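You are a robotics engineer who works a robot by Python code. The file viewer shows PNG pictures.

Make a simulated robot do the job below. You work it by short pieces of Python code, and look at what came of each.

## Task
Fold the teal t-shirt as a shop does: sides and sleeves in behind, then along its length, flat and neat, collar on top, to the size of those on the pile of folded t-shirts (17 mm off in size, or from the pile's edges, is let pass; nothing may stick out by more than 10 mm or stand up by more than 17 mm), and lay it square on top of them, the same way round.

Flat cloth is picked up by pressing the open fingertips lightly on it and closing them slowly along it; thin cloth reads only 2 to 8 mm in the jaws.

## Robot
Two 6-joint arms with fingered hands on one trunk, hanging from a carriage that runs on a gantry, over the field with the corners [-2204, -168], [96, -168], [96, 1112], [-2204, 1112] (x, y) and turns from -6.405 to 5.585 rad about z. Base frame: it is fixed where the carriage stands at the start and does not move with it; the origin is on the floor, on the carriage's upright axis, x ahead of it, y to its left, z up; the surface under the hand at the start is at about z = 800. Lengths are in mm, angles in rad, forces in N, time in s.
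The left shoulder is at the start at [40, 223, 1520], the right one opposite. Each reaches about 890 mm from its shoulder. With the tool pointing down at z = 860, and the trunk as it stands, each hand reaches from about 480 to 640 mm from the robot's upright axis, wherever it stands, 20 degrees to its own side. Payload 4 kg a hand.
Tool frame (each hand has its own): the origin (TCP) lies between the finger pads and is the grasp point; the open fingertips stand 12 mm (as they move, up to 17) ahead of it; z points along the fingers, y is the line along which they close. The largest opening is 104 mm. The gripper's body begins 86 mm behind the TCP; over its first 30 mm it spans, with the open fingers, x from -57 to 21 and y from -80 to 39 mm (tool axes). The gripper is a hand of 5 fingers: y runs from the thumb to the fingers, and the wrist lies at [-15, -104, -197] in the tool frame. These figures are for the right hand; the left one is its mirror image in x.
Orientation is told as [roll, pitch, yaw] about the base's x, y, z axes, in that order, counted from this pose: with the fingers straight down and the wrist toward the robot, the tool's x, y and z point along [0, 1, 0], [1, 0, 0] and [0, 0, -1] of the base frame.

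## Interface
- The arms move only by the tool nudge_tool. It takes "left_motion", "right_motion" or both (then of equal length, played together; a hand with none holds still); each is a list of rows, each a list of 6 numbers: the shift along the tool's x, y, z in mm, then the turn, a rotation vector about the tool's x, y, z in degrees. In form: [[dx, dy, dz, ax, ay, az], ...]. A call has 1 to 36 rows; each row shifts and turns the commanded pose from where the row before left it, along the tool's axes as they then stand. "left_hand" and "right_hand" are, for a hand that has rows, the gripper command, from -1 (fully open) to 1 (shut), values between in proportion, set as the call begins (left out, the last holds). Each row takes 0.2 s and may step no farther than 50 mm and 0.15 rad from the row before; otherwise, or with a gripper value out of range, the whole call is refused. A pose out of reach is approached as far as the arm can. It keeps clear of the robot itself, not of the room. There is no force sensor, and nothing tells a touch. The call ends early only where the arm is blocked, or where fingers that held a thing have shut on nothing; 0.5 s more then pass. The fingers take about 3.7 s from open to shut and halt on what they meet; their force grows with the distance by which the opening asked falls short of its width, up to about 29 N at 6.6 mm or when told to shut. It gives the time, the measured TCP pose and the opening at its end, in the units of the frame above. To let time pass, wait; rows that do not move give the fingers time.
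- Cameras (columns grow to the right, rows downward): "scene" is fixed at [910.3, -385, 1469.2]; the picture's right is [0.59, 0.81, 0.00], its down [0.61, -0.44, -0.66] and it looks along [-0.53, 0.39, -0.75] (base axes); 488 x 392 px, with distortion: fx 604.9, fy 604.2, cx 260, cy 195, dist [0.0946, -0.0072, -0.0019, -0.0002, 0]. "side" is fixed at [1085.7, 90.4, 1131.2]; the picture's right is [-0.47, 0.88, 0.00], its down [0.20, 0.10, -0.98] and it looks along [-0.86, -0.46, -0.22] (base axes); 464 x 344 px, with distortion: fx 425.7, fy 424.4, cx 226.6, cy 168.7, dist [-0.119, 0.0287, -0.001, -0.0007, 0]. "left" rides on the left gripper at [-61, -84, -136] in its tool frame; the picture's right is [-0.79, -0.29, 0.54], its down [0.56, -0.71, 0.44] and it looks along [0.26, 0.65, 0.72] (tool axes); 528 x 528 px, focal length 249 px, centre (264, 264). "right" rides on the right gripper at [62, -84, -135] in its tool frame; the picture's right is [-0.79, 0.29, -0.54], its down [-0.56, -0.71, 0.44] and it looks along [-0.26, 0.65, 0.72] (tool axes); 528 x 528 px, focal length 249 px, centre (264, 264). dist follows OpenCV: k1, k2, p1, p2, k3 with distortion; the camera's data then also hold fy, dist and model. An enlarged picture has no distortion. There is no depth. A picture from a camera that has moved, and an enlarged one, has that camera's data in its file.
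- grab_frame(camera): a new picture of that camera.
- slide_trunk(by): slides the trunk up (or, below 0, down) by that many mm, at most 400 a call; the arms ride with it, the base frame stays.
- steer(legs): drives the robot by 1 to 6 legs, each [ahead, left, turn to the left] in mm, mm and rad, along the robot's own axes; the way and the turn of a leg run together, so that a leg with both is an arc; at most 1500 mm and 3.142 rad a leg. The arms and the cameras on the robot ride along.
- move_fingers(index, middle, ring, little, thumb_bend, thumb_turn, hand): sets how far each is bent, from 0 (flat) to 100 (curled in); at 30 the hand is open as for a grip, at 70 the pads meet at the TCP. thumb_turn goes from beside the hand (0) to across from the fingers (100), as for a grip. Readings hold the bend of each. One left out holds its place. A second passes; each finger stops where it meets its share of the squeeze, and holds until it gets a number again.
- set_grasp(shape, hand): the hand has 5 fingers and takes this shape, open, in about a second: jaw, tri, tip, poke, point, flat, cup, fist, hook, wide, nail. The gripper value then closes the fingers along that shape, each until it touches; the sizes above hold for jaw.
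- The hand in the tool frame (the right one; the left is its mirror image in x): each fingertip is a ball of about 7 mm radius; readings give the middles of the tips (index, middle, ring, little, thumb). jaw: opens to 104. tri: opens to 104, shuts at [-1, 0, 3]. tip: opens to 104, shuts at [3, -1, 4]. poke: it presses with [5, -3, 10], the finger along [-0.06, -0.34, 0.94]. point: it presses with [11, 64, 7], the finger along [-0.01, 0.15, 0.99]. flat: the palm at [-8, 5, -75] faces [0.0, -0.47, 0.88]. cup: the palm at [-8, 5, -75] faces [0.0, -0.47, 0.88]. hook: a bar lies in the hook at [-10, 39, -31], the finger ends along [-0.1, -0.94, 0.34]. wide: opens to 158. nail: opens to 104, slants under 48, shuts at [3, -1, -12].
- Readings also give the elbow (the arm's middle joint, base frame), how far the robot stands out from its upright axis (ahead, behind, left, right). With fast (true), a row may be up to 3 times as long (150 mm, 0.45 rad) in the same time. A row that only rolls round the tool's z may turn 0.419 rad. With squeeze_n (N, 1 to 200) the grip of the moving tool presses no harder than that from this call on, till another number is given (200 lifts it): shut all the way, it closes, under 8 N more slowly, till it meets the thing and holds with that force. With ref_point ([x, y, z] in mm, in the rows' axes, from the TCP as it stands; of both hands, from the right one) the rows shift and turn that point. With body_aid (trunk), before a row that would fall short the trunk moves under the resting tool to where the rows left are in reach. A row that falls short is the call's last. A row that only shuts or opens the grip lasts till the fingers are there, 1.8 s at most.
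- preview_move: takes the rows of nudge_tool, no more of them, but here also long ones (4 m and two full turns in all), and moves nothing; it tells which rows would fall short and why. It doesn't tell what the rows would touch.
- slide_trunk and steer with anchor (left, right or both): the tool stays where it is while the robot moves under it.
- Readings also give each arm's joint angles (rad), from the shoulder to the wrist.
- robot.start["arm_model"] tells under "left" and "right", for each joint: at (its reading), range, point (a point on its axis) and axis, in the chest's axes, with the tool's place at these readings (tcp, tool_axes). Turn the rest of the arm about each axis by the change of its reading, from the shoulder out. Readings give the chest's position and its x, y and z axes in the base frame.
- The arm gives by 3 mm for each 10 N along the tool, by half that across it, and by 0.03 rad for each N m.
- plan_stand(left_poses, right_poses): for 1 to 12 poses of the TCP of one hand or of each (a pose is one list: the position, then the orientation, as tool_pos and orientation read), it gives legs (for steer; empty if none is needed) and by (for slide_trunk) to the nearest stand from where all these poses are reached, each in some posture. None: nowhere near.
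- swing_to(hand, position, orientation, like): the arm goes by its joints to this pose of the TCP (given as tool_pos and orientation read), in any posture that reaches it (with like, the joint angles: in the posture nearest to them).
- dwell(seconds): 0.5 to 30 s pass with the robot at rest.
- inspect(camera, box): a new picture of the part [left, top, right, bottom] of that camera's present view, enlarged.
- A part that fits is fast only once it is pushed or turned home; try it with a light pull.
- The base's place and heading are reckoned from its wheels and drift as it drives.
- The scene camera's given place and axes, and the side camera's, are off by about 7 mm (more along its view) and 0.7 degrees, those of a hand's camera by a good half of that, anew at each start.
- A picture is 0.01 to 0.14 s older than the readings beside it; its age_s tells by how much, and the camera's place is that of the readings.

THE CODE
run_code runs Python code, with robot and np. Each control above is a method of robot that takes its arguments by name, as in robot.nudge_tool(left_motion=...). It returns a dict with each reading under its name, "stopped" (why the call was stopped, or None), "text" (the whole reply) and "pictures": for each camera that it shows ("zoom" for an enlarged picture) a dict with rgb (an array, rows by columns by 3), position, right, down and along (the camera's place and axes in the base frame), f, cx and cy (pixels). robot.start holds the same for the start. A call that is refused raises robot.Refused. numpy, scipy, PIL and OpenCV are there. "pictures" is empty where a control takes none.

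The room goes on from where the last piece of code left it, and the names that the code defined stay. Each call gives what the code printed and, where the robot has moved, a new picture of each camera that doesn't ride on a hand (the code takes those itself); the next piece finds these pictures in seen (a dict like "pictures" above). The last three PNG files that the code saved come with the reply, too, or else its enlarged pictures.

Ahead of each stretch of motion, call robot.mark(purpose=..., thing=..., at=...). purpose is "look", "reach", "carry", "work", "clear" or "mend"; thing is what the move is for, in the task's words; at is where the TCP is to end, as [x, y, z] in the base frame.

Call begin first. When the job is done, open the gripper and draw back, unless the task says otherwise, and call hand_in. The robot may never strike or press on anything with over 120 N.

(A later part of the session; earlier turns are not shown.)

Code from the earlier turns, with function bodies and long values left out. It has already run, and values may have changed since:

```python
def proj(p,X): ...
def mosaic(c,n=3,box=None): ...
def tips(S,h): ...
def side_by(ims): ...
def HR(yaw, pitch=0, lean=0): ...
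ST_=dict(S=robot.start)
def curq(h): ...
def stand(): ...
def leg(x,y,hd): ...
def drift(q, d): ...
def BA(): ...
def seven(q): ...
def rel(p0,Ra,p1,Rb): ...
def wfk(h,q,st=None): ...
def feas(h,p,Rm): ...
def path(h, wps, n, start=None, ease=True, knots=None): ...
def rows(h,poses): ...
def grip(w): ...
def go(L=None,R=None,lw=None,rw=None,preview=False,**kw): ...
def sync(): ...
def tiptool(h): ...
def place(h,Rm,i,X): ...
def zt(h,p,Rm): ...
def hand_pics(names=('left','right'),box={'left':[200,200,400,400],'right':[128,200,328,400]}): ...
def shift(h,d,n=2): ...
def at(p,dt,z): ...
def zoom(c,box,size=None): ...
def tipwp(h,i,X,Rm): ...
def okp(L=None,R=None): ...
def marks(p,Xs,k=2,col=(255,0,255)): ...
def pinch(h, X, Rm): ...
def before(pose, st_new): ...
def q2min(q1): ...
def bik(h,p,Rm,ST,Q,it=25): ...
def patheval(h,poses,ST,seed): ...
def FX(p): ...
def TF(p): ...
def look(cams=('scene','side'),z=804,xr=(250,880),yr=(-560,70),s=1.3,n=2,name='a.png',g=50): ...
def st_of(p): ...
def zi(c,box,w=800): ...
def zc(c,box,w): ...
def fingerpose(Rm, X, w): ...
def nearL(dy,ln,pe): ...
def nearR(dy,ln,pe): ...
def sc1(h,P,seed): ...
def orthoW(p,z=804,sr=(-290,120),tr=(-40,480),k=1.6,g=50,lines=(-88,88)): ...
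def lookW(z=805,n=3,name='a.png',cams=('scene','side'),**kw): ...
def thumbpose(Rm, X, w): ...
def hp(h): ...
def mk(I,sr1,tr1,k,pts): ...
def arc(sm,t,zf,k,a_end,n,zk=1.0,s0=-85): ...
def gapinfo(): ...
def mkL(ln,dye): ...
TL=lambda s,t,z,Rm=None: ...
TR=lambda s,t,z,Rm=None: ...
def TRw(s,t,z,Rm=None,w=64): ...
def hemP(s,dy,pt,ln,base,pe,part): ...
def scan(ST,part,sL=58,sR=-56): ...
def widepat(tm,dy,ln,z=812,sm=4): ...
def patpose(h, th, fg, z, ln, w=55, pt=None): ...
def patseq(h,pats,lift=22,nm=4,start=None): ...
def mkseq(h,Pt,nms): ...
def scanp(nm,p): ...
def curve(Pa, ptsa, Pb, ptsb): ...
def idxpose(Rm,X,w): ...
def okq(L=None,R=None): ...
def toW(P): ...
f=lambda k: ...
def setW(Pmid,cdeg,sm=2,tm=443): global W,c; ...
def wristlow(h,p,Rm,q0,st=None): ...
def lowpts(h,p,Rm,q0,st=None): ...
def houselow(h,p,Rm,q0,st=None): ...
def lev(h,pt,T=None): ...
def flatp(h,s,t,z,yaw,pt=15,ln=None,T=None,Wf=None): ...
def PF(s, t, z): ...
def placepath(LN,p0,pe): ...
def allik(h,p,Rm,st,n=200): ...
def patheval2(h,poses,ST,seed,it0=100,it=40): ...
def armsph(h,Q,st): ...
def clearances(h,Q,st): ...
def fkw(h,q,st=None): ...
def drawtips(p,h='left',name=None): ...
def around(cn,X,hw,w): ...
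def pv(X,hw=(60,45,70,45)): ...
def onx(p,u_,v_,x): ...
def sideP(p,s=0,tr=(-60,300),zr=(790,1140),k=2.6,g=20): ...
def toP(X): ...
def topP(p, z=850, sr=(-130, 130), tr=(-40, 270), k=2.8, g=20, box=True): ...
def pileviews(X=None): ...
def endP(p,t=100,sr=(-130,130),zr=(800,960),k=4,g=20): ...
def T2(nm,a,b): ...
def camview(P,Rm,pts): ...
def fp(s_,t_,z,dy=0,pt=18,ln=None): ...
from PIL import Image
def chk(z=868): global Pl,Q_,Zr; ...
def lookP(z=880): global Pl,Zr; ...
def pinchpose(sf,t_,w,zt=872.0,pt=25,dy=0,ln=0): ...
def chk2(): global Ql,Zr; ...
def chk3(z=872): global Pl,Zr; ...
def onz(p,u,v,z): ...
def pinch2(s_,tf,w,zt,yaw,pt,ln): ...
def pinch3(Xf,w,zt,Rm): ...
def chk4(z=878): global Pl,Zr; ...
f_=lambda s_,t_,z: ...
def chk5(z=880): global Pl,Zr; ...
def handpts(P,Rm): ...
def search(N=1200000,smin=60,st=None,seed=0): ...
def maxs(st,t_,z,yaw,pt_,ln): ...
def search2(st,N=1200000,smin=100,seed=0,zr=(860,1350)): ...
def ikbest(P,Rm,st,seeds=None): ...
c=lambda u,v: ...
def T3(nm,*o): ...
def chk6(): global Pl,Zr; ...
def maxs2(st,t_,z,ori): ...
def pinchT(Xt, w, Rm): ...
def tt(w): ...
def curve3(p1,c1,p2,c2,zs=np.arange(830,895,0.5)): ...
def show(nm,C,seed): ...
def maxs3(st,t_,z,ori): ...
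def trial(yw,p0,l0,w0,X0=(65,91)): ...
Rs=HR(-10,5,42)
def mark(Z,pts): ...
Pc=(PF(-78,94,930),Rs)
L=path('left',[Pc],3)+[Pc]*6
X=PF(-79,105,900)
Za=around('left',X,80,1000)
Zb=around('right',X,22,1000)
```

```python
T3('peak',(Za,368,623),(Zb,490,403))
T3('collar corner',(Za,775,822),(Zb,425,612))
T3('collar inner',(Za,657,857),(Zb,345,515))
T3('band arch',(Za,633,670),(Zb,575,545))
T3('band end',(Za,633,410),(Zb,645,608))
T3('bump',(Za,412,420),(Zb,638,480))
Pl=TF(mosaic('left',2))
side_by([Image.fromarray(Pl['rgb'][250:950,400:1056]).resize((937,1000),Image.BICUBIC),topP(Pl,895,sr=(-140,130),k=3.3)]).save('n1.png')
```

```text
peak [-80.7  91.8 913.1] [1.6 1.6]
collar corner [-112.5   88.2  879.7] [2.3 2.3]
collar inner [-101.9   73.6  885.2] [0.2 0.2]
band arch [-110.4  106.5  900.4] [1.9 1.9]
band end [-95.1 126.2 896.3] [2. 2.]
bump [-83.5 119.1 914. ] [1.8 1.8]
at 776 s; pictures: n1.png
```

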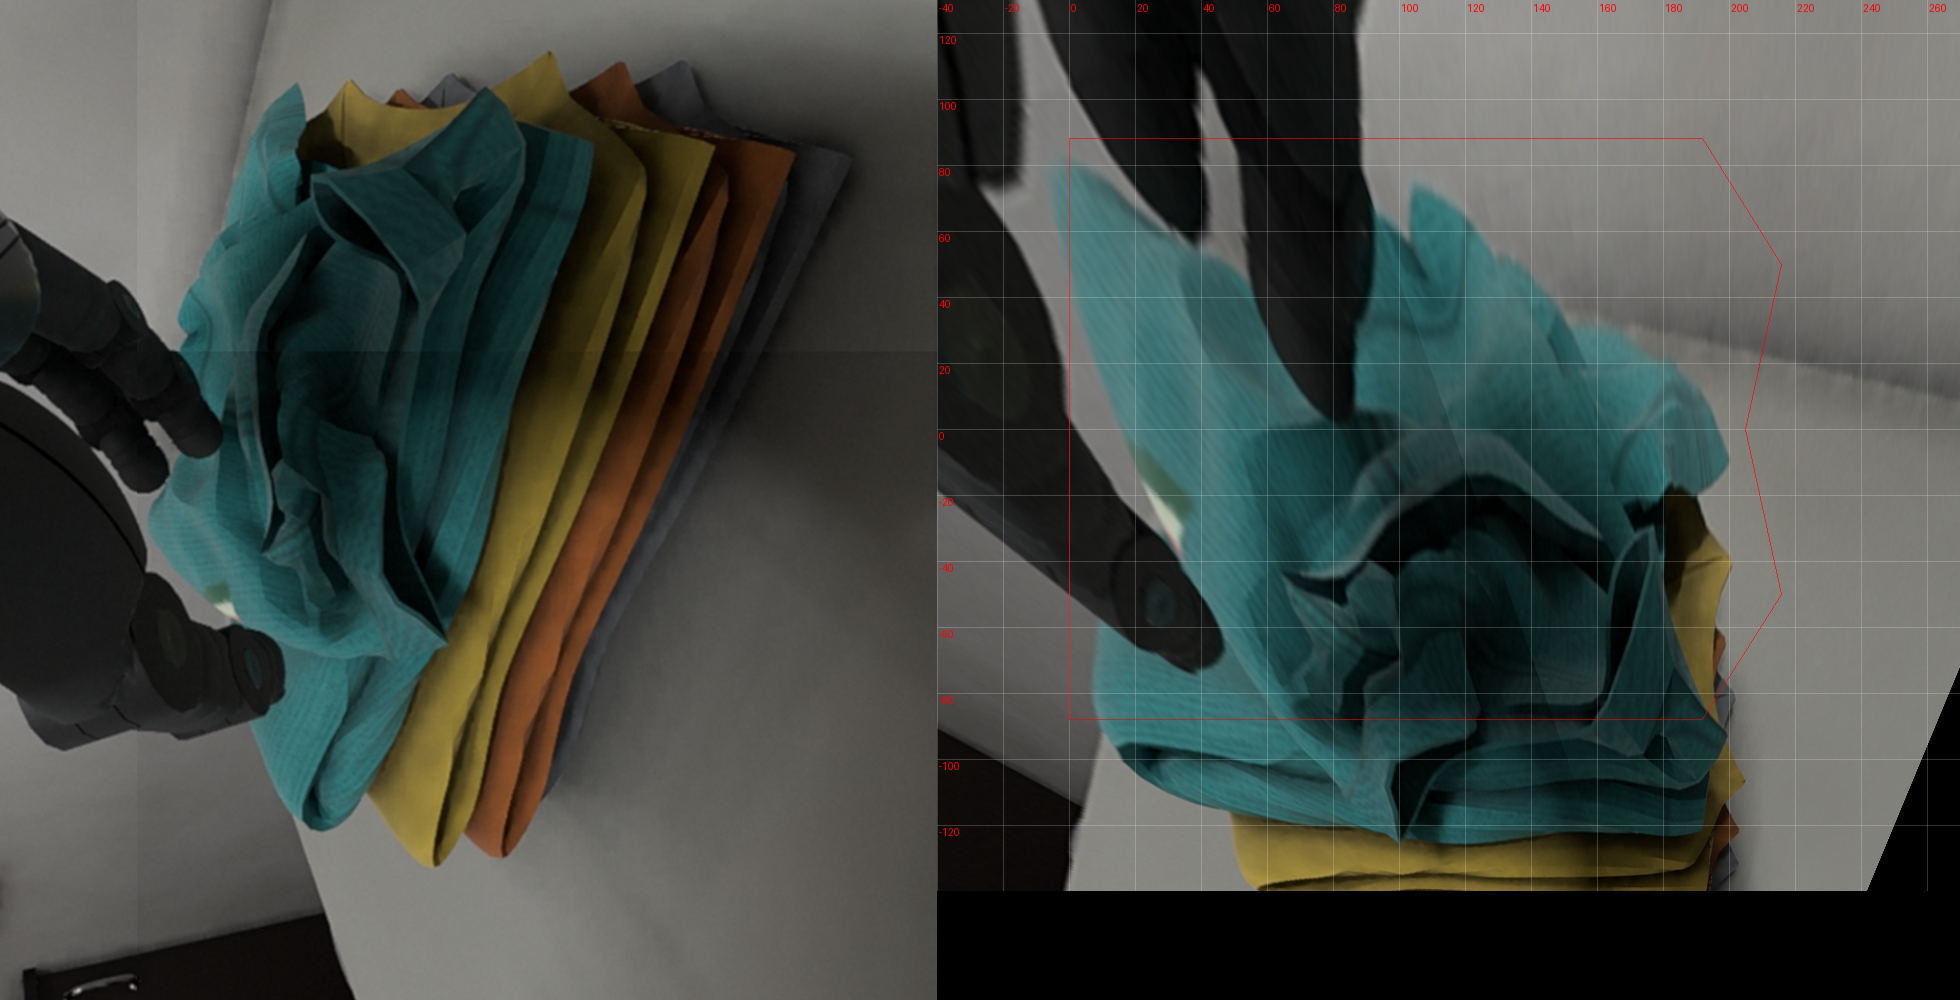

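```python
q0=curq('left')
for yaw in (15,25,35,45):
  for lean in (-25,0,15,25,35,45):
    Rm=HR(yaw,3,lean); p=PF(-80,93,901)
    Lq=path('left',[(p,Rm)],10)
    e=patheval2('left',Lq,[stand()],q0)
    H=toP(handpts(p,Rm))
    print(yaw,lean,e['ok'][0],e['marg'].round(2),e['sv'].round(0),e['dq'].round(2),e['Q'][-1,0].round(2),'cam',H[-3].round(0))
```

```text
15 -25 False [0.32] [5.] [0.56] [-0.82  1.84  2.18  1.15 -0.88  2.4 ] cam [-172.   95. 1045.]
15 0 False [0.38] [1.] [0.26] [-0.25  1.34  1.61  0.74 -1.44  1.71] cam [-168.  158. 1032.]
15 15 True [0.35] [24.] [0.08] [ 0.11  1.21  1.32  0.45 -1.62  1.2 ] cam [-165.  191. 1012.]
15 25 True [0.29] [41.] [0.04] [ 0.43  0.99  1.09  0.06 -1.71  0.89] cam [-164.  210.  994.]
15 35 True [0.32] [42.] [0.06] [ 0.64  0.87  0.85 -0.24 -1.69  0.72] cam [-162.  225.  973.]
15 45 True [0.34] [33.] [0.1] [ 0.82  0.78  0.55 -0.51 -1.61  0.64] cam [-160.  236.  950.]
25 -25 False [0.39] [5.] [0.37] [-0.21  1.5   2.06  1.07 -1.55  2.23] cam [-170.  111. 1045.]
25 0 False [0.29] [6.] [0.46] [ 0.18  1.1   1.39  0.47 -1.71  1.45] cam [-155.  173. 1032.]
25 15 True [0.27] [36.] [0.07] [ 0.36  1.06  1.15  0.22 -1.74  1.16] cam [-147.  205. 1012.]
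25 25 True [0.27] [41.] [0.05] [ 0.63  0.91  0.87 -0.12 -1.74  0.92] cam [-142.  223.  994.]
25 35 True [0.32] [29.] [0.1] [ 0.88  0.81  0.52 -0.42 -1.65  0.81] cam [-138.  237.  973.]
25 45 False [0.] [0.] [0.27] [ 1.31  0.77  0.03 -0.83 -1.47  0.91] cam [-134.  248.  950.]
35 -25 False [0.29] [2.] [0.49] [-0.71  1.73  1.89  0.95 -1.19  2.71] cam [-165.  126. 1045.]
35 0 True [0.32] [4.] [0.16] [-0.16  1.42  1.41  0.76 -1.53  1.81] cam [-140.  184. 1032.]
35 15 True [0.22] [39.] [0.07] [ 0.56  0.96  0.96  0.03 -1.78  1.18] cam [-127.  215. 1012.]
35 25 True [0.28] [30.] [0.09] [ 0.85  0.85  0.59 -0.29 -1.71  1.  ] cam [-119.  231.  994.]
35 35 False [0.] [1.] [0.3] [ 1.43  0.77  0.03 -0.79 -1.38  1.07] cam [-112.  245.  973.]
35 45 False [0.01] [0.] [0.48] [ 0.87  0.75  0.53 -0.49 -1.78  0.73] cam [-106.  255.  950.]
45 -25 False [0.07] [0.] [0.59] [-0.86  1.9   1.67  0.95 -1.13  2.93] cam [-158.  141. 1045.]
45 0 True [0.23] [29.] [0.13] [ 0.25  1.13  1.24  0.38 -1.77  1.66] cam [-124.  193. 1032.]
45 15 True [0.22] [34.] [0.08] [ 0.76  0.9   0.73 -0.13 -1.78  1.23] cam [-105.  221. 1012.]
45 25 False [0.05] [0.] [0.34] [ 1.18  0.81  0.14 -0.51 -1.59  1.16] cam [-94. 236. 994.]
45 35 False [0.] [2.] [0.45] [ 1.22  0.75  0.03 -0.6  -1.62  1.01] cam [-85. 248. 973.]
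45 45 False [0.] [0.] [0.5] [ 1.19  0.72  0.03 -0.65 -1.68  0.88] cam [-78. 257. 950.]
at 776 s; pictures: none, as the robot has not moved
```

```python
Rn=HR(30,3,22)
robot.mark(purpose='mend',thing="teal t-shirt: far shoulder corner, across its ridge",at=PF(-80,93,932).round(1).tolist())
L=path('left',[(PF(-80,93,933),Rn)],9)
if okp(L):
    r=go(L,lw=36)
    X=PF(-79,105,900)
    Za=around('left',X,85,1000); Zb=around('right',X,22,1000)
    T=tips(ST_['S'],'left'); print(toP(T).round(1))
    pts={'idx':T[0]-[0,0,32],'mid':T[1]-[0,0,32],'th':T[4]-[0,0,32],'peak':PF(-80.7,91.8,913.1)}
    mark(Za,pts).save('n1.png'); topP(Za,900,sr=(-140,20),tr=(30,210),k=6).save('n2.png')
```

```text
t 778.4 stopped None base [96.5, -160.9, -1.291] chest [96.3, -163.9, 1170.6] hd -73.81
  left [962.1, -258.1, 932.0] [22.  -2.9 30.1] w 34.2 q [ 0.71  0.93  0.86 -0.13 -1.8   0.96]
  right [90.6, -278.5, 861.1] [ 10.8 -35.9 -10.7] w 96.0 q [-1.06  0.24  2.46 -1.68  1.04  1.68]
   left meas-cmd [ 0.5 -0.2 -1. ] [-0.   0.1  0.1] tips [[987.1, -251.1, 926.3], [978.0, -236.2, 932.8], [951.7, -260.4, 993.3], [939.3, -270.6, 928.3]]
[[ -53.7   91.7  926.3]
 [ -59.4   75.3  932.8]
 [ -90.2   93.3  993.3]
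 [ -96.4   82.1 1005. ]
 [-104.5  100.6  928.3]]
at 778 s; pictures: scene, side, n1.png, n2.png
```

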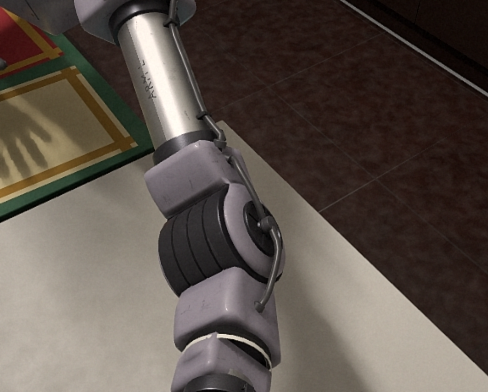

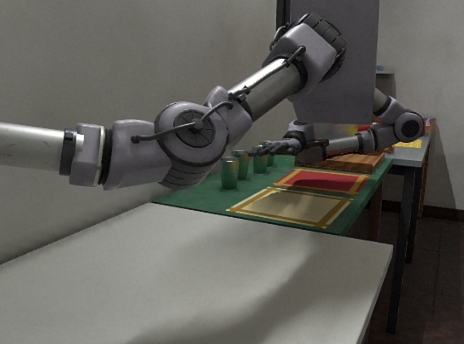

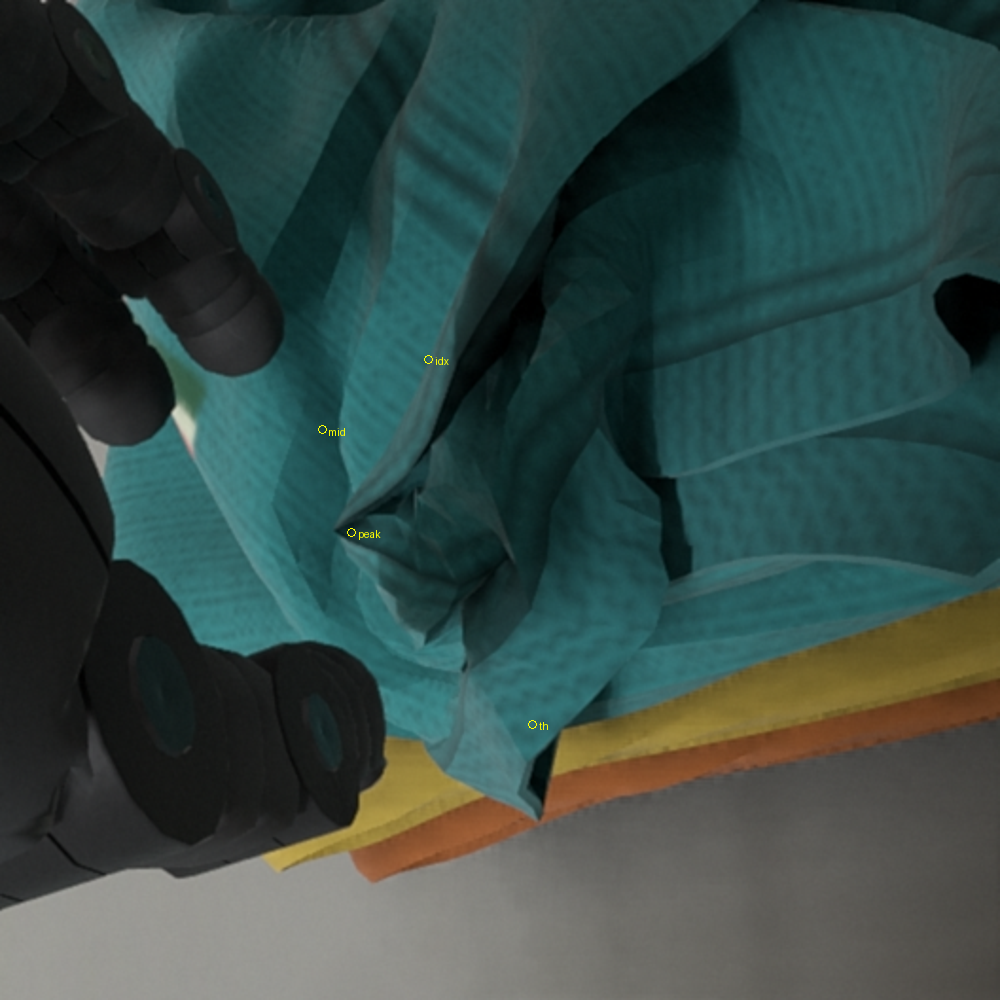

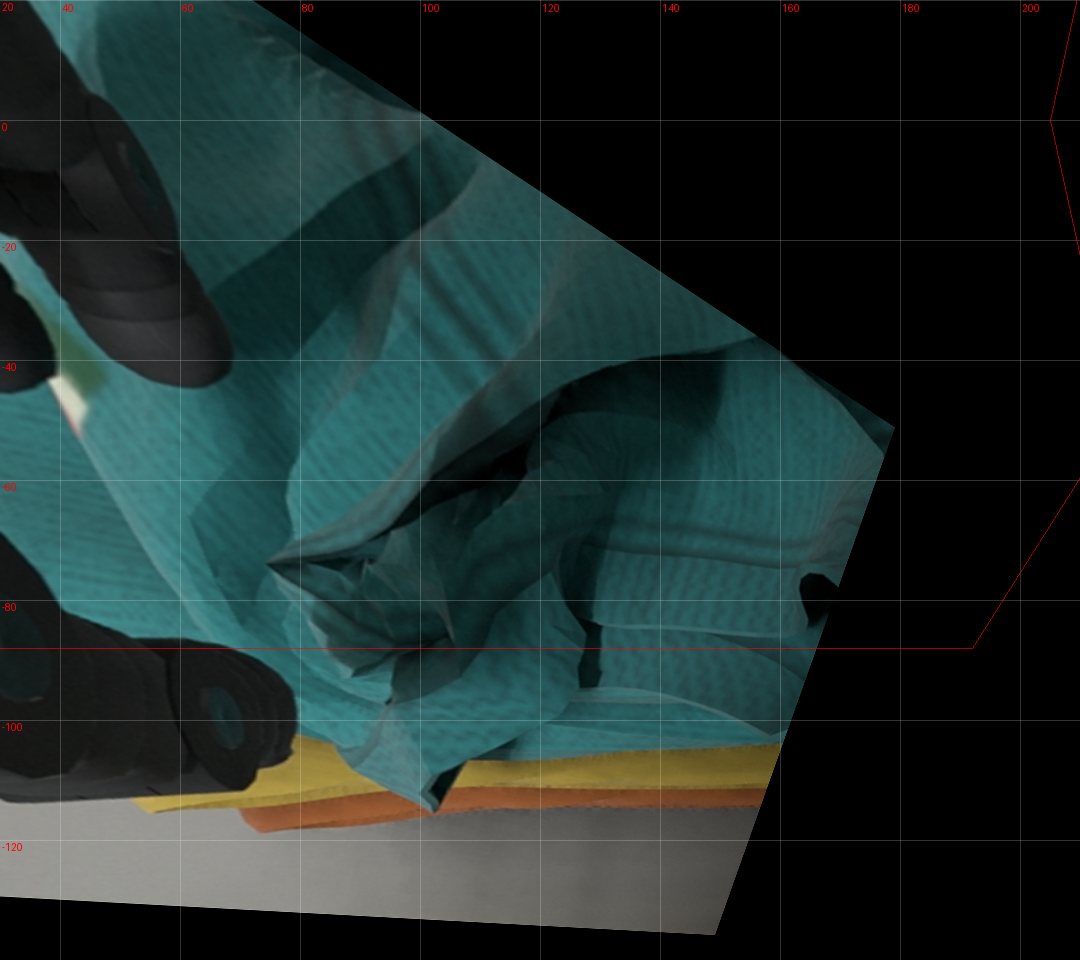

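```python
for yaw,lean in ((35,15),(40,15),(40,10),(45,10)):
    Rn=HR(yaw,3,lean); P,_=pinchT((-96,101,895),32,Rn)
    Lq=path('left',[(P,Rn)],6)
    e=patheval2('left',Lq,[stand()],curq('left'))
    print(yaw,lean,toP(P).round(1),toP(P+tt(32)@Rn.T)[[0,1,3]].round(1).tolist(),toP(P+tt(0)@Rn.T)[[0,1,3]].round(1).tolist(),e['ok'],e['sv'].round(0),e['marg'].round(2))
```

```text
35 15 [-73.6  92.2 899.3] [[-49.7, 88.9, 894.4], [-56.1, 73.0, 899.7], [-96.0, 101.0, 895.0]] [[-65.0, 93.7, 894.0], [-70.8, 79.2, 898.8], [-81.3, 94.8, 895.8]] [ True] [38.] [0.21]
40 15 [-74.4  90.2 899.3] [[-50.9, 84.9, 894.4], [-58.7, 69.7, 899.7], [-96.0, 101.0, 895.0]] [[-65.8, 91.0, 894.0], [-72.8, 77.1, 898.8], [-81.9, 93.6, 895.8]] [ True] [36.] [0.21]
40 10 [-74.5  90.  899.4] [[-50.8, 85.1, 895.0], [-58.7, 69.5, 898.7], [-96.0, 101.0, 895.0]] [[-65.7, 91.2, 894.5], [-72.8, 76.9, 897.9], [-81.9, 93.6, 895.8]] [ True] [37.] [0.21]
45 10 [-75.6  88.2 899.4] [[-52.4, 81.2, 895.0], [-61.6, 66.4, 898.7], [-96.0, 101.0, 895.0]] [[-66.7, 88.6, 894.5], [-75.0, 75.0, 897.9], [-82.6, 92.4, 895.8]] [ True] [37.] [0.2]
at 778 s; pictures: none, as the robot has not moved
```

```python
Rn=HR(40,3,12)
robot.mark(purpose='mend',thing="teal t-shirt: far shoulder corner, across its ridge",at=PF(-77,88.5,900).round(1).tolist())
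L=path('left',[(PF(-77,88.5,922),Rn),(PF(-77,88.5,900),Rn)],8)
if okp(L):
    r=go(L,lw=33)
    X=PF(-79,95,900)
    Za=around('left',X,60,900); Zb=around('right',X,18,900)
    print(toP(tips(ST_['S'],'left')).round(1))
    side_by([Image.fromarray(Za['rgb']),Image.fromarray(Zb['rgb'])]).save('n1.png')
```

```text
t 780.5 stopped None base [96.5, -160.9, -1.291] chest [96.4, -164.1, 1170.6] hd -73.81
  left [964.1, -252.5, 899.0] [12.  -2.8 40.1] w 32.6 q [ 0.55  0.98  0.95  0.06 -1.79  1.27]
  right [90.7, -278.7, 861.1] [ 10.8 -35.9 -10.7] w 96.0 q [-1.06  0.24  2.46 -1.68  1.04  1.68]
   left meas-cmd [ 0.5  0.4 -1. ] [-0.1  0.1  0.1] tips [[987.0, -241.9, 894.6], [975.2, -227.9, 898.4], [947.5, -248.3, 958.8], [945.9, -267.6, 895.0]]
[[ -51.8   82.8  894.6]
 [ -60.3   66.6  898.4]
 [ -91.7   80.6  958.8]
 [-100.5   68.9  968.2]
 [ -97.4   99.1  895. ]]
at 780 s; pictures: scene, side, n1.png
```

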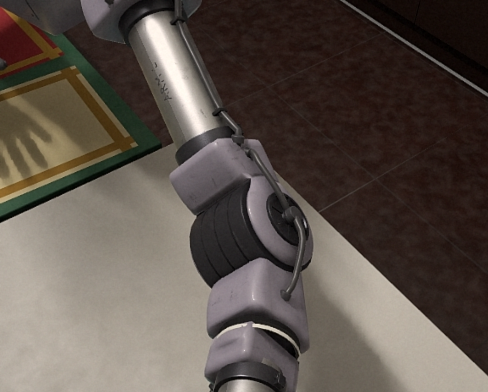

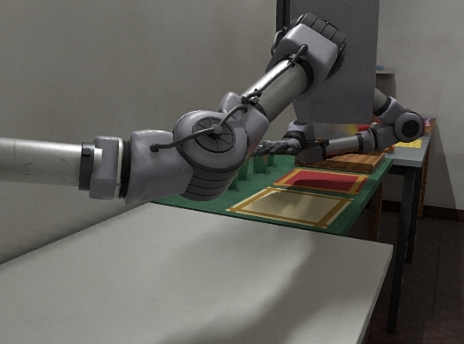

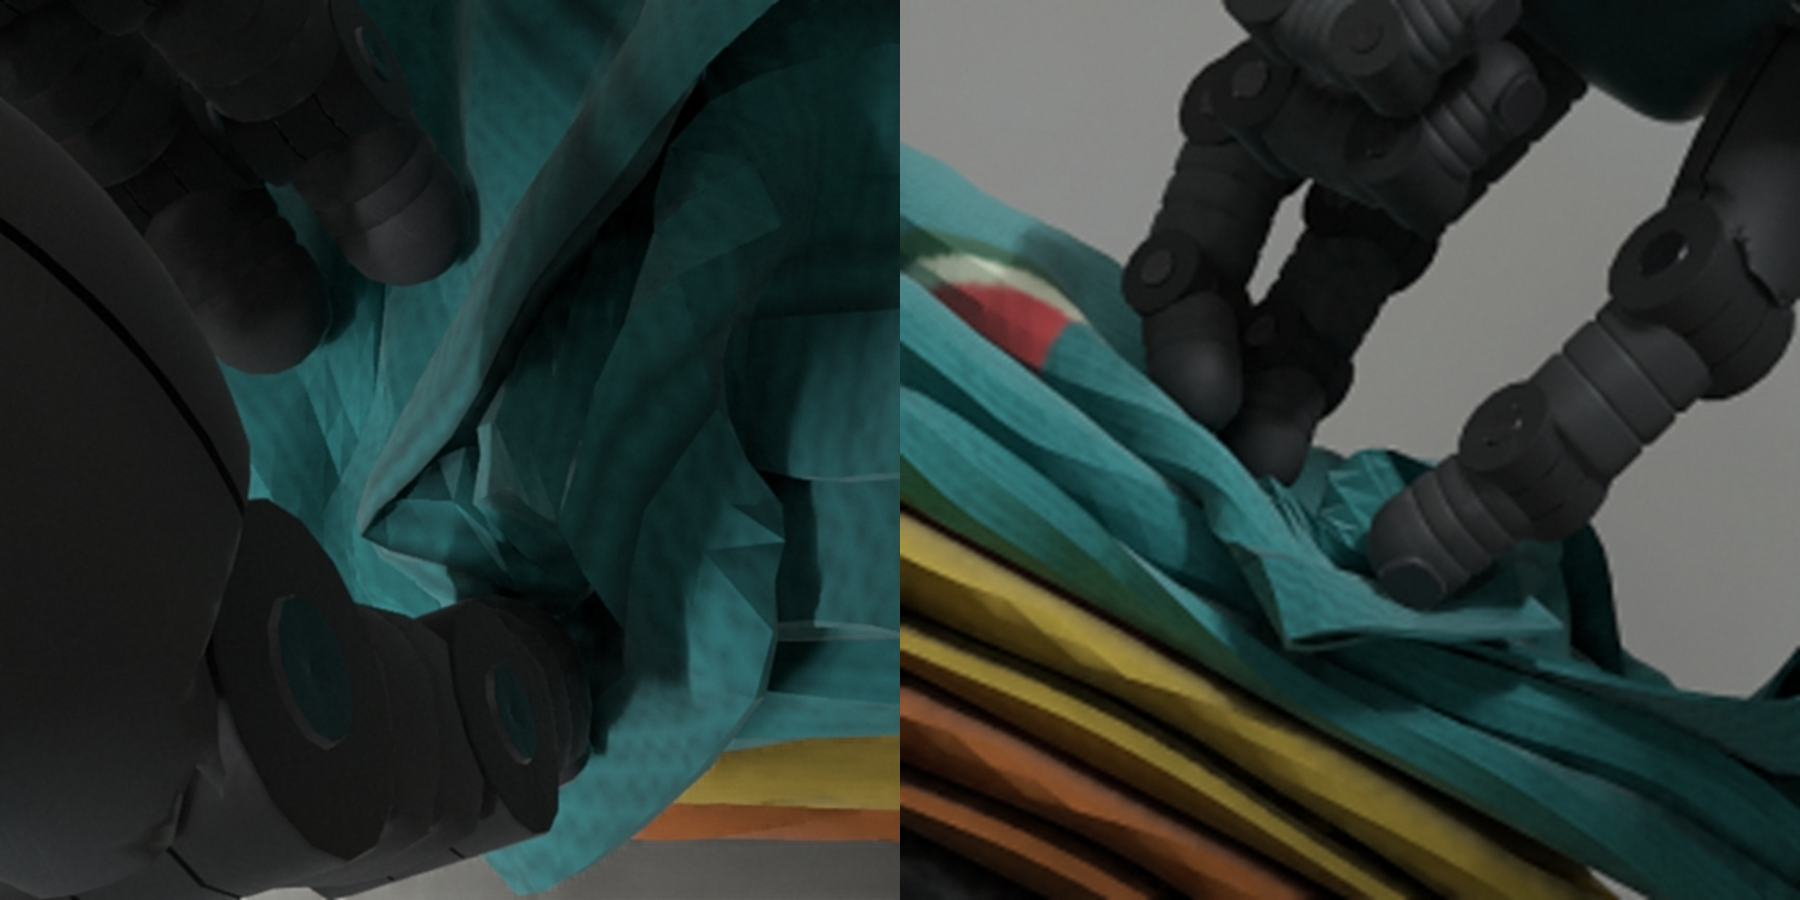

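```python
T3('peak',(Za,362,537),(Zb,1368-900,452))
Pc=(PF(-80,89,897),Rn)
robot.mark(purpose='mend',thing="teal t-shirt: pinch the far shoulder corner",at=Pc[0].round(1).tolist())
L=path('left',[Pc],4)+[Pc]*6
r=go(L,lw=0); gapinfo()
Za=around('left',X,60,900); Zb=around('right',X,18,900)
side_by([Image.fromarray(Za['rgb']),Image.fromarray(Zb['rgb'])]).save('n1.png')
```

```text
peak [-87.3  90.7 903.9] [1.7 1.7]
t 784.2 stopped None base [96.5, -160.9, -1.291] chest [96.5, -164.0, 1170.6] hd -73.81
  left [961.3, -253.4, 896.7] [12.  -2.8 40.1] w 0.0 q [ 0.53  0.98  0.97  0.08 -1.8   1.29]
  right [90.8, -278.7, 861.1] [ 10.8 -35.9 -10.7] w 96.0 q [-1.06  0.24  2.46 -1.68  1.04  1.68]
   left meas-cmd [ 0.5  0.6 -0.3] [-0.1  0.1  0.1] tips [[967.5, -254.3, 891.3], [950.9, -248.8, 898.2], [946.5, -248.8, 966.7], [954.1, -257.7, 893.4]]
left thumb-index 13.9 thumb-middle 10.6 0.0
right thumb-index 50.6 thumb-middle 74.8 96.0
at 784 s; pictures: scene, side, n1.png
```

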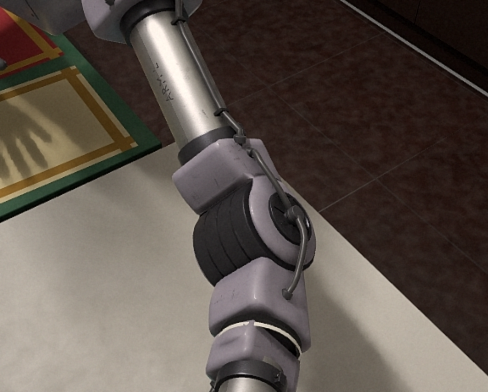

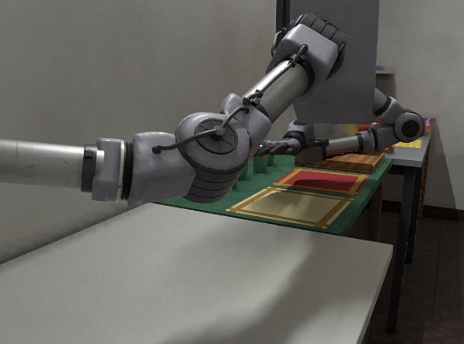

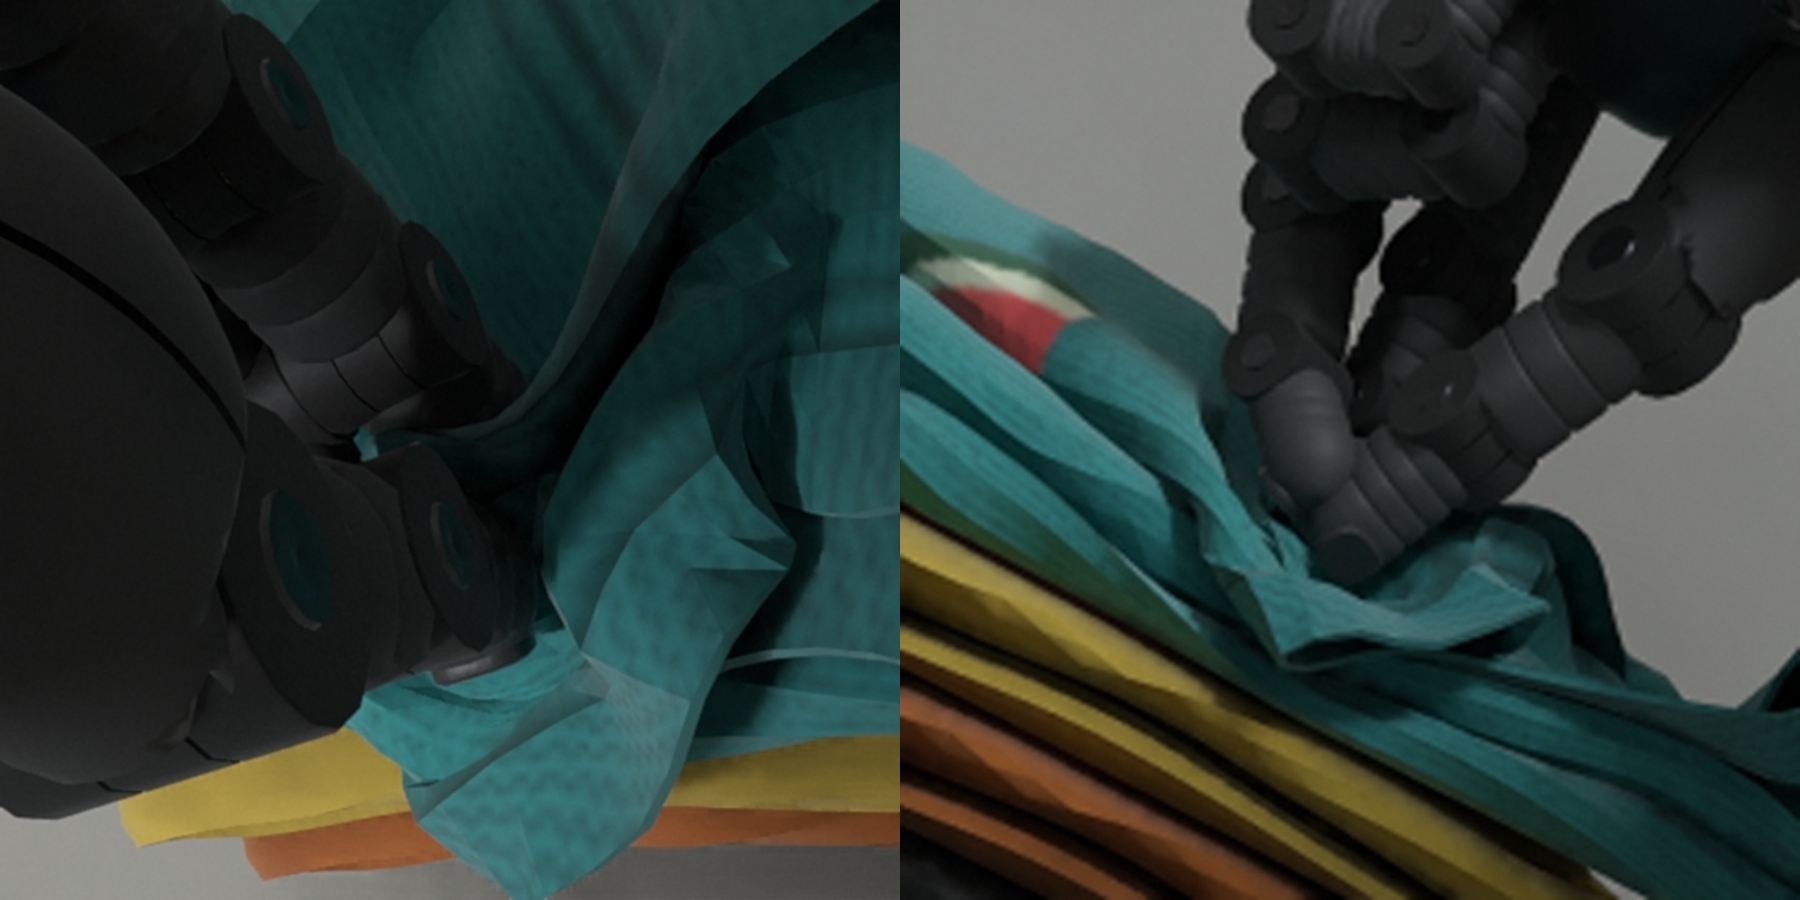

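```python
wp=[(PF(-74,94,922),HR(38,3,14)),(PF(-52,109,952),HR(22,4,23)),(PF(-17,133,968),HR(-5,5,35))]
L=path('left',wp,14)
wp2=[(PF(23,158,966),HR(-35,6,45)),(PF(56,177,940),HR(-56,6,50)),(PF(73,186,910),HR(-66,6,51))]
L2=path('left',wp2,16,start=L[-1])
e=patheval2('left',L+L2,[stand()],curq('left')); print({k:v for k,v in e.items() if k!='Q'})
print([round(np.linalg.norm(toP(p)-[78,3,883])) for p,_ in (L+L2)[::3]])
robot.mark(purpose='mend',thing="teal t-shirt: turn the top half back onto the pile",at=L2[-1][0].round(1).tolist())
if e['ok'][0] and okp(L):
    r=go(L); gapinfo(); chk6()
```

```text
{'ok': array([ True]), 'marg': array([0.201]), 'sv': array([22.212]), 'dq': array([0.136]), 'score': array([0.74])}
[181, 182, 181, 182, 182, 182, 182, 185, 184, 185]
t 787.4 stopped None base [96.5, -160.9, -1.291] chest [96.3, -164.0, 1170.6] hd -73.81
  left [1032.0, -283.3, 967.2] [35.  -5.  -4.9] w 0.0 q [ 0.85  0.9   0.71 -0.3  -1.37  0.38]
  right [90.6, -278.7, 861.1] [ 10.8 -35.9 -10.7] w 96.0 q [-1.06  0.24  2.46 -1.68  1.04  1.68]
   left meas-cmd [ 0.3  0.3 -0.8] [0.  0.  0.1] tips [[1036.3, -285.8, 960.6], [1027.4, -274.2, 972.3], [1019.8, -297.8, 1036.4], [1024.0, -280.3, 964.3]]
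left thumb-index 13.9 thumb-middle 10.6 0.0
right thumb-index 50.6 thumb-middle 74.8 96.0
at 788 s; pictures: scene, side, n1.png, n2.png
```

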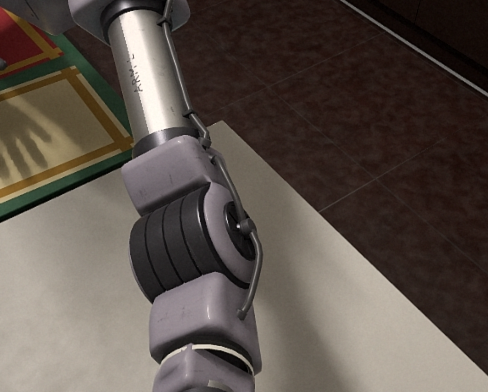

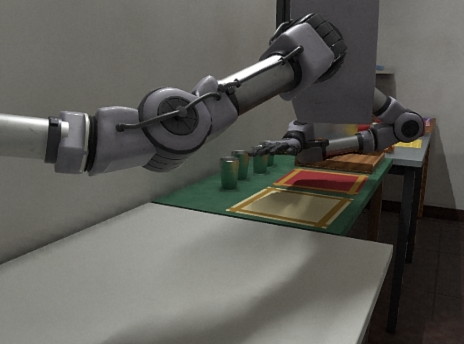

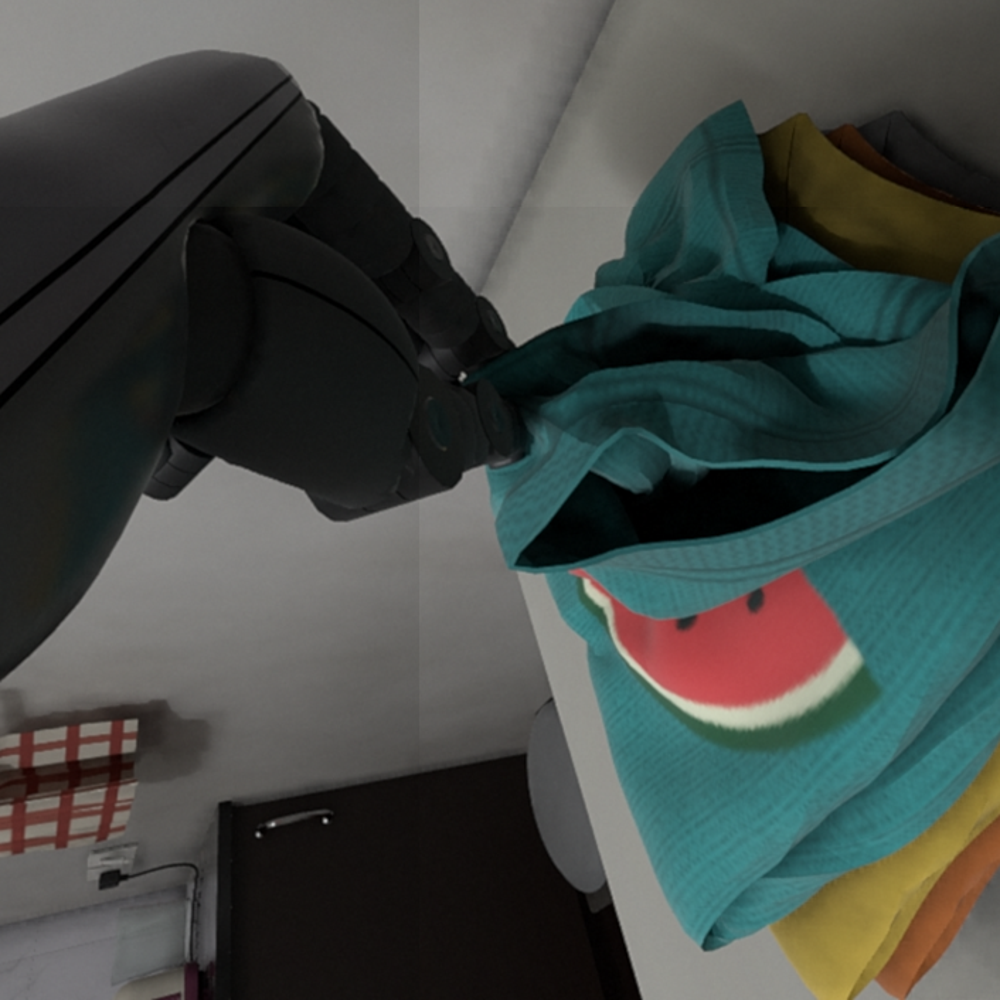

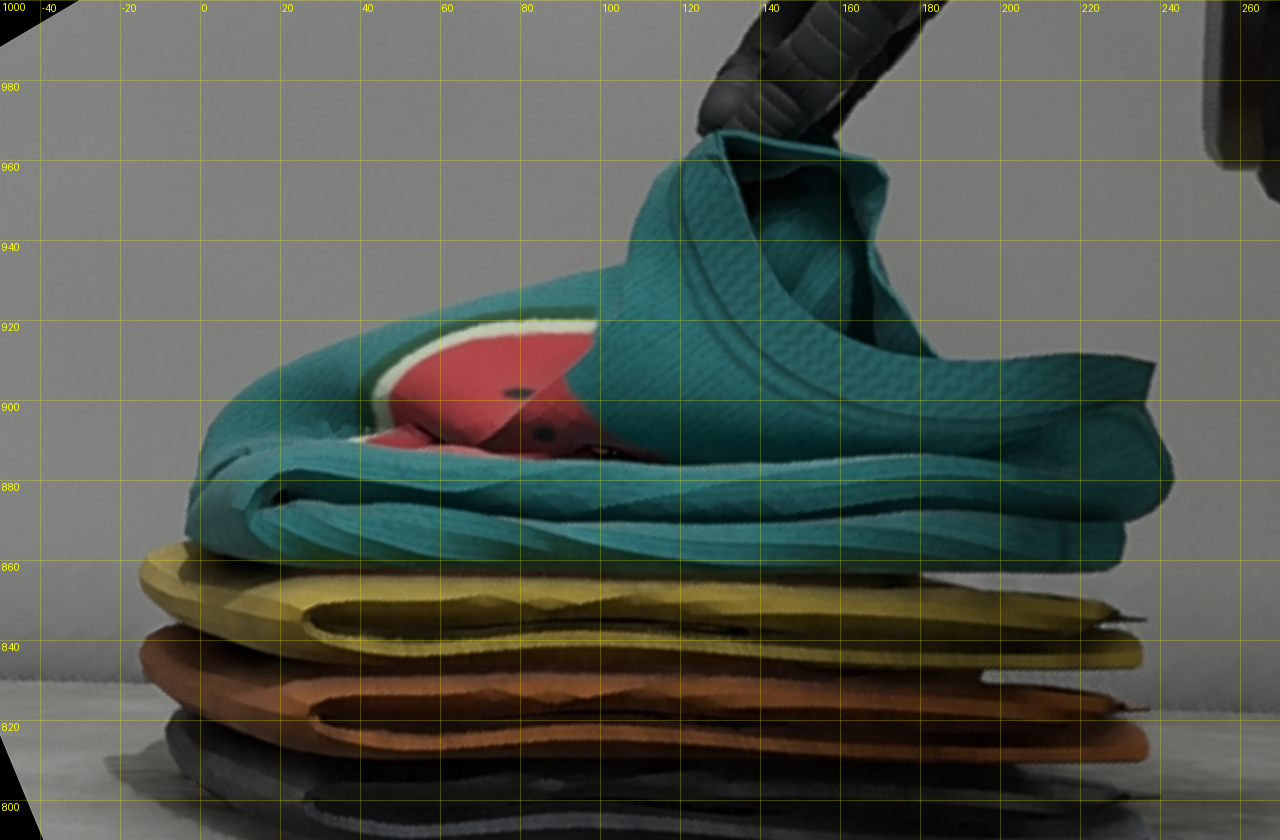

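```python
wp2=[(PF(23,158,964),HR(-33,6,44)),(PF(54,177,942),HR(-54,6,49)),(PF(68,185,920),HR(-63,6,50))]
L2=path('left',wp2,14)
if okp(L2):
    r=go(L2); gapinfo(); chk6()
```

```text
t 790.9 stopped None base [96.5, -160.9, -1.291] chest [96.2, -164.0, 1170.6] hd -73.81
  left [1125.7, -315.9, 918.8] [ 50.1  -6.1 -62.8] w 0.0 q [ 0.65  1.01  0.62  0.39 -0.5  -0.62]
  right [90.5, -278.6, 861.1] [ 10.8 -35.9 -10.7] w 96.0 q [-1.06  0.24  2.46 -1.68  1.04  1.68]
   left meas-cmd [-0.1  0.4 -1.2] [-0.1 -0.1  0.2] tips [[1129.1, -321.0, 911.9], [1128.7, -307.5, 925.4], [1090.9, -320.7, 981.3], [1124.2, -307.5, 916.2]]
left thumb-index 15.0 thumb-middle 10.2 0.0
right thumb-index 50.6 thumb-middle 74.8 96.0
at 791 s; pictures: scene, side, n1.png, n2.png
```

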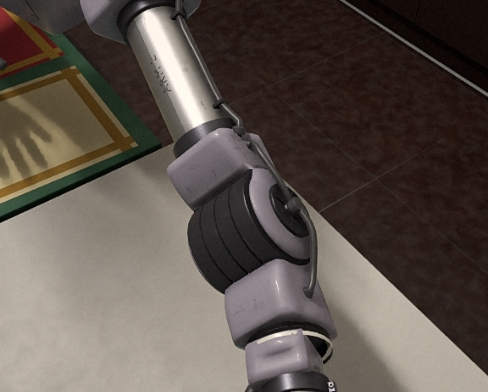

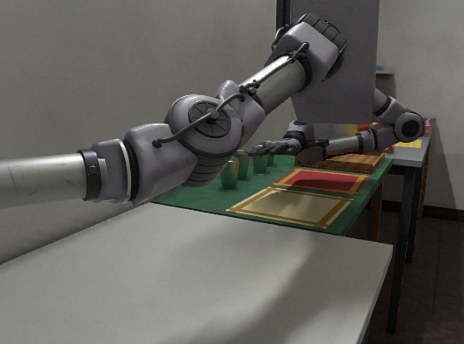

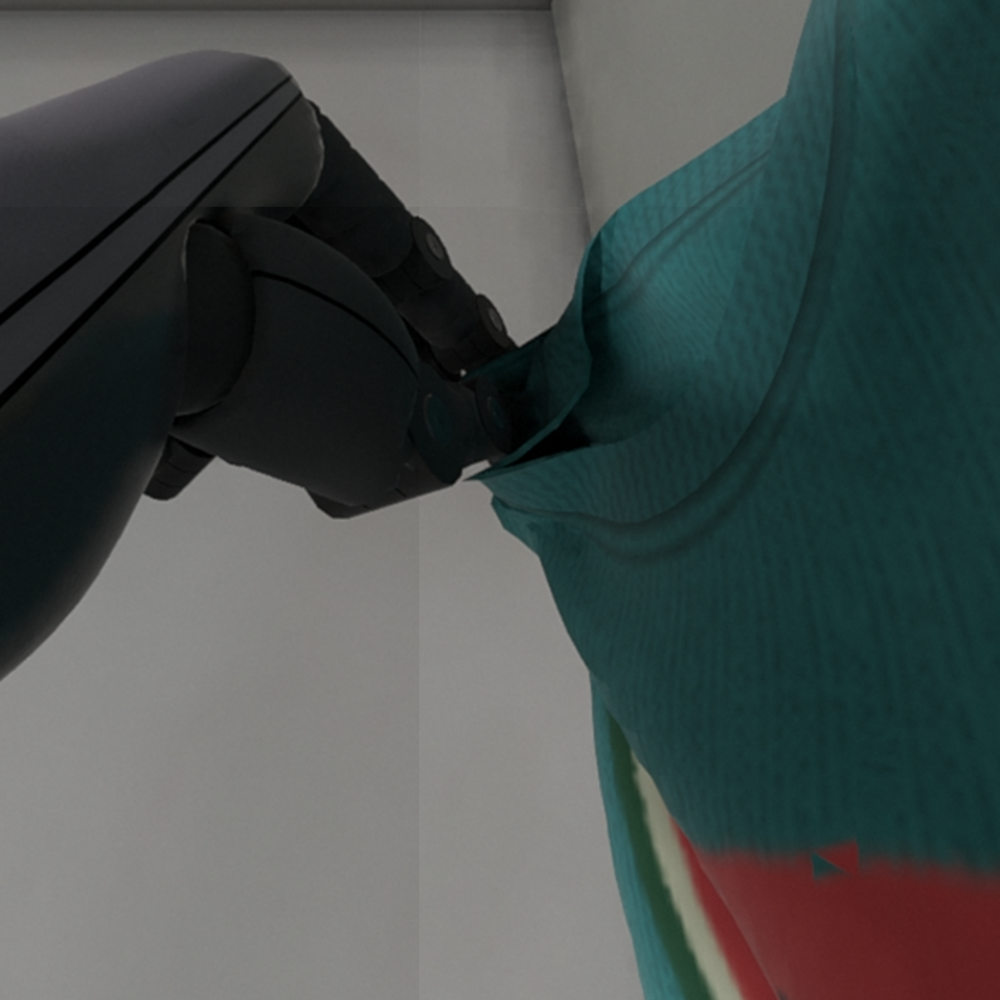

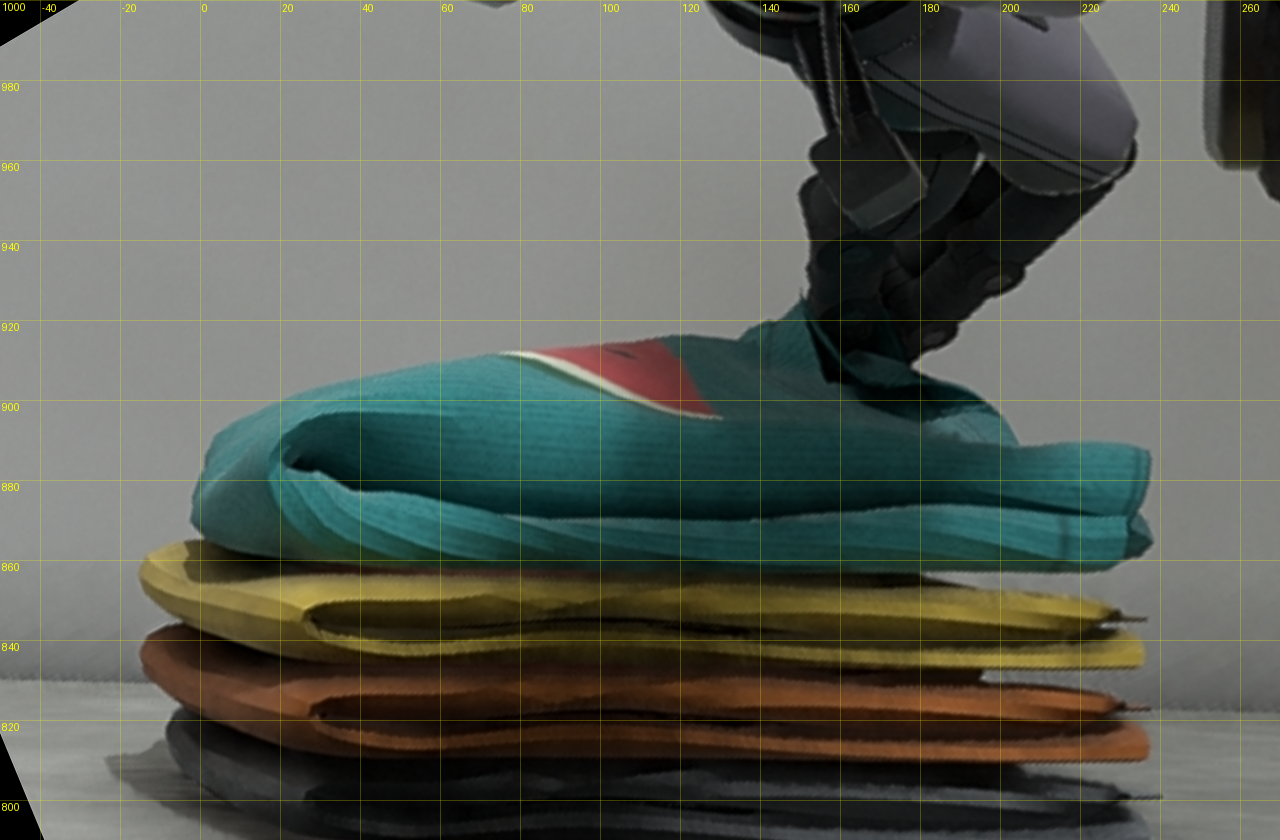

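```python
X=PF(55,180,910)
Za=around('left',X,75,900); Zb=around('right',X,18,900)
side_by([Image.fromarray(np.clip(Za['rgb']*1.7,0,255).astype(np.uint8)),Image.fromarray(np.clip(Zb['rgb']*1.5,0,255).astype(np.uint8))]).save('n1.png')
Pl=TF(mosaic('left',2)); Image.fromarray(np.clip(Pl['rgb']*1.4,0,255).astype(np.uint8)).save('n2.png'); print(toP(tips(ST_['S'],'left')).round(1),toP(Pl['position']))
```

```text
[[ 70.1 190.3 911.9]
 [ 72.7 177.1 925.4]
 [ 32.9 181.9 981.3]
 [ 38.5 177.  995.4]
 [ 68.2 176.1 916.2]] [-95.7   136.531 954.928]
at 791 s; pictures: n1.png, n2.png
```

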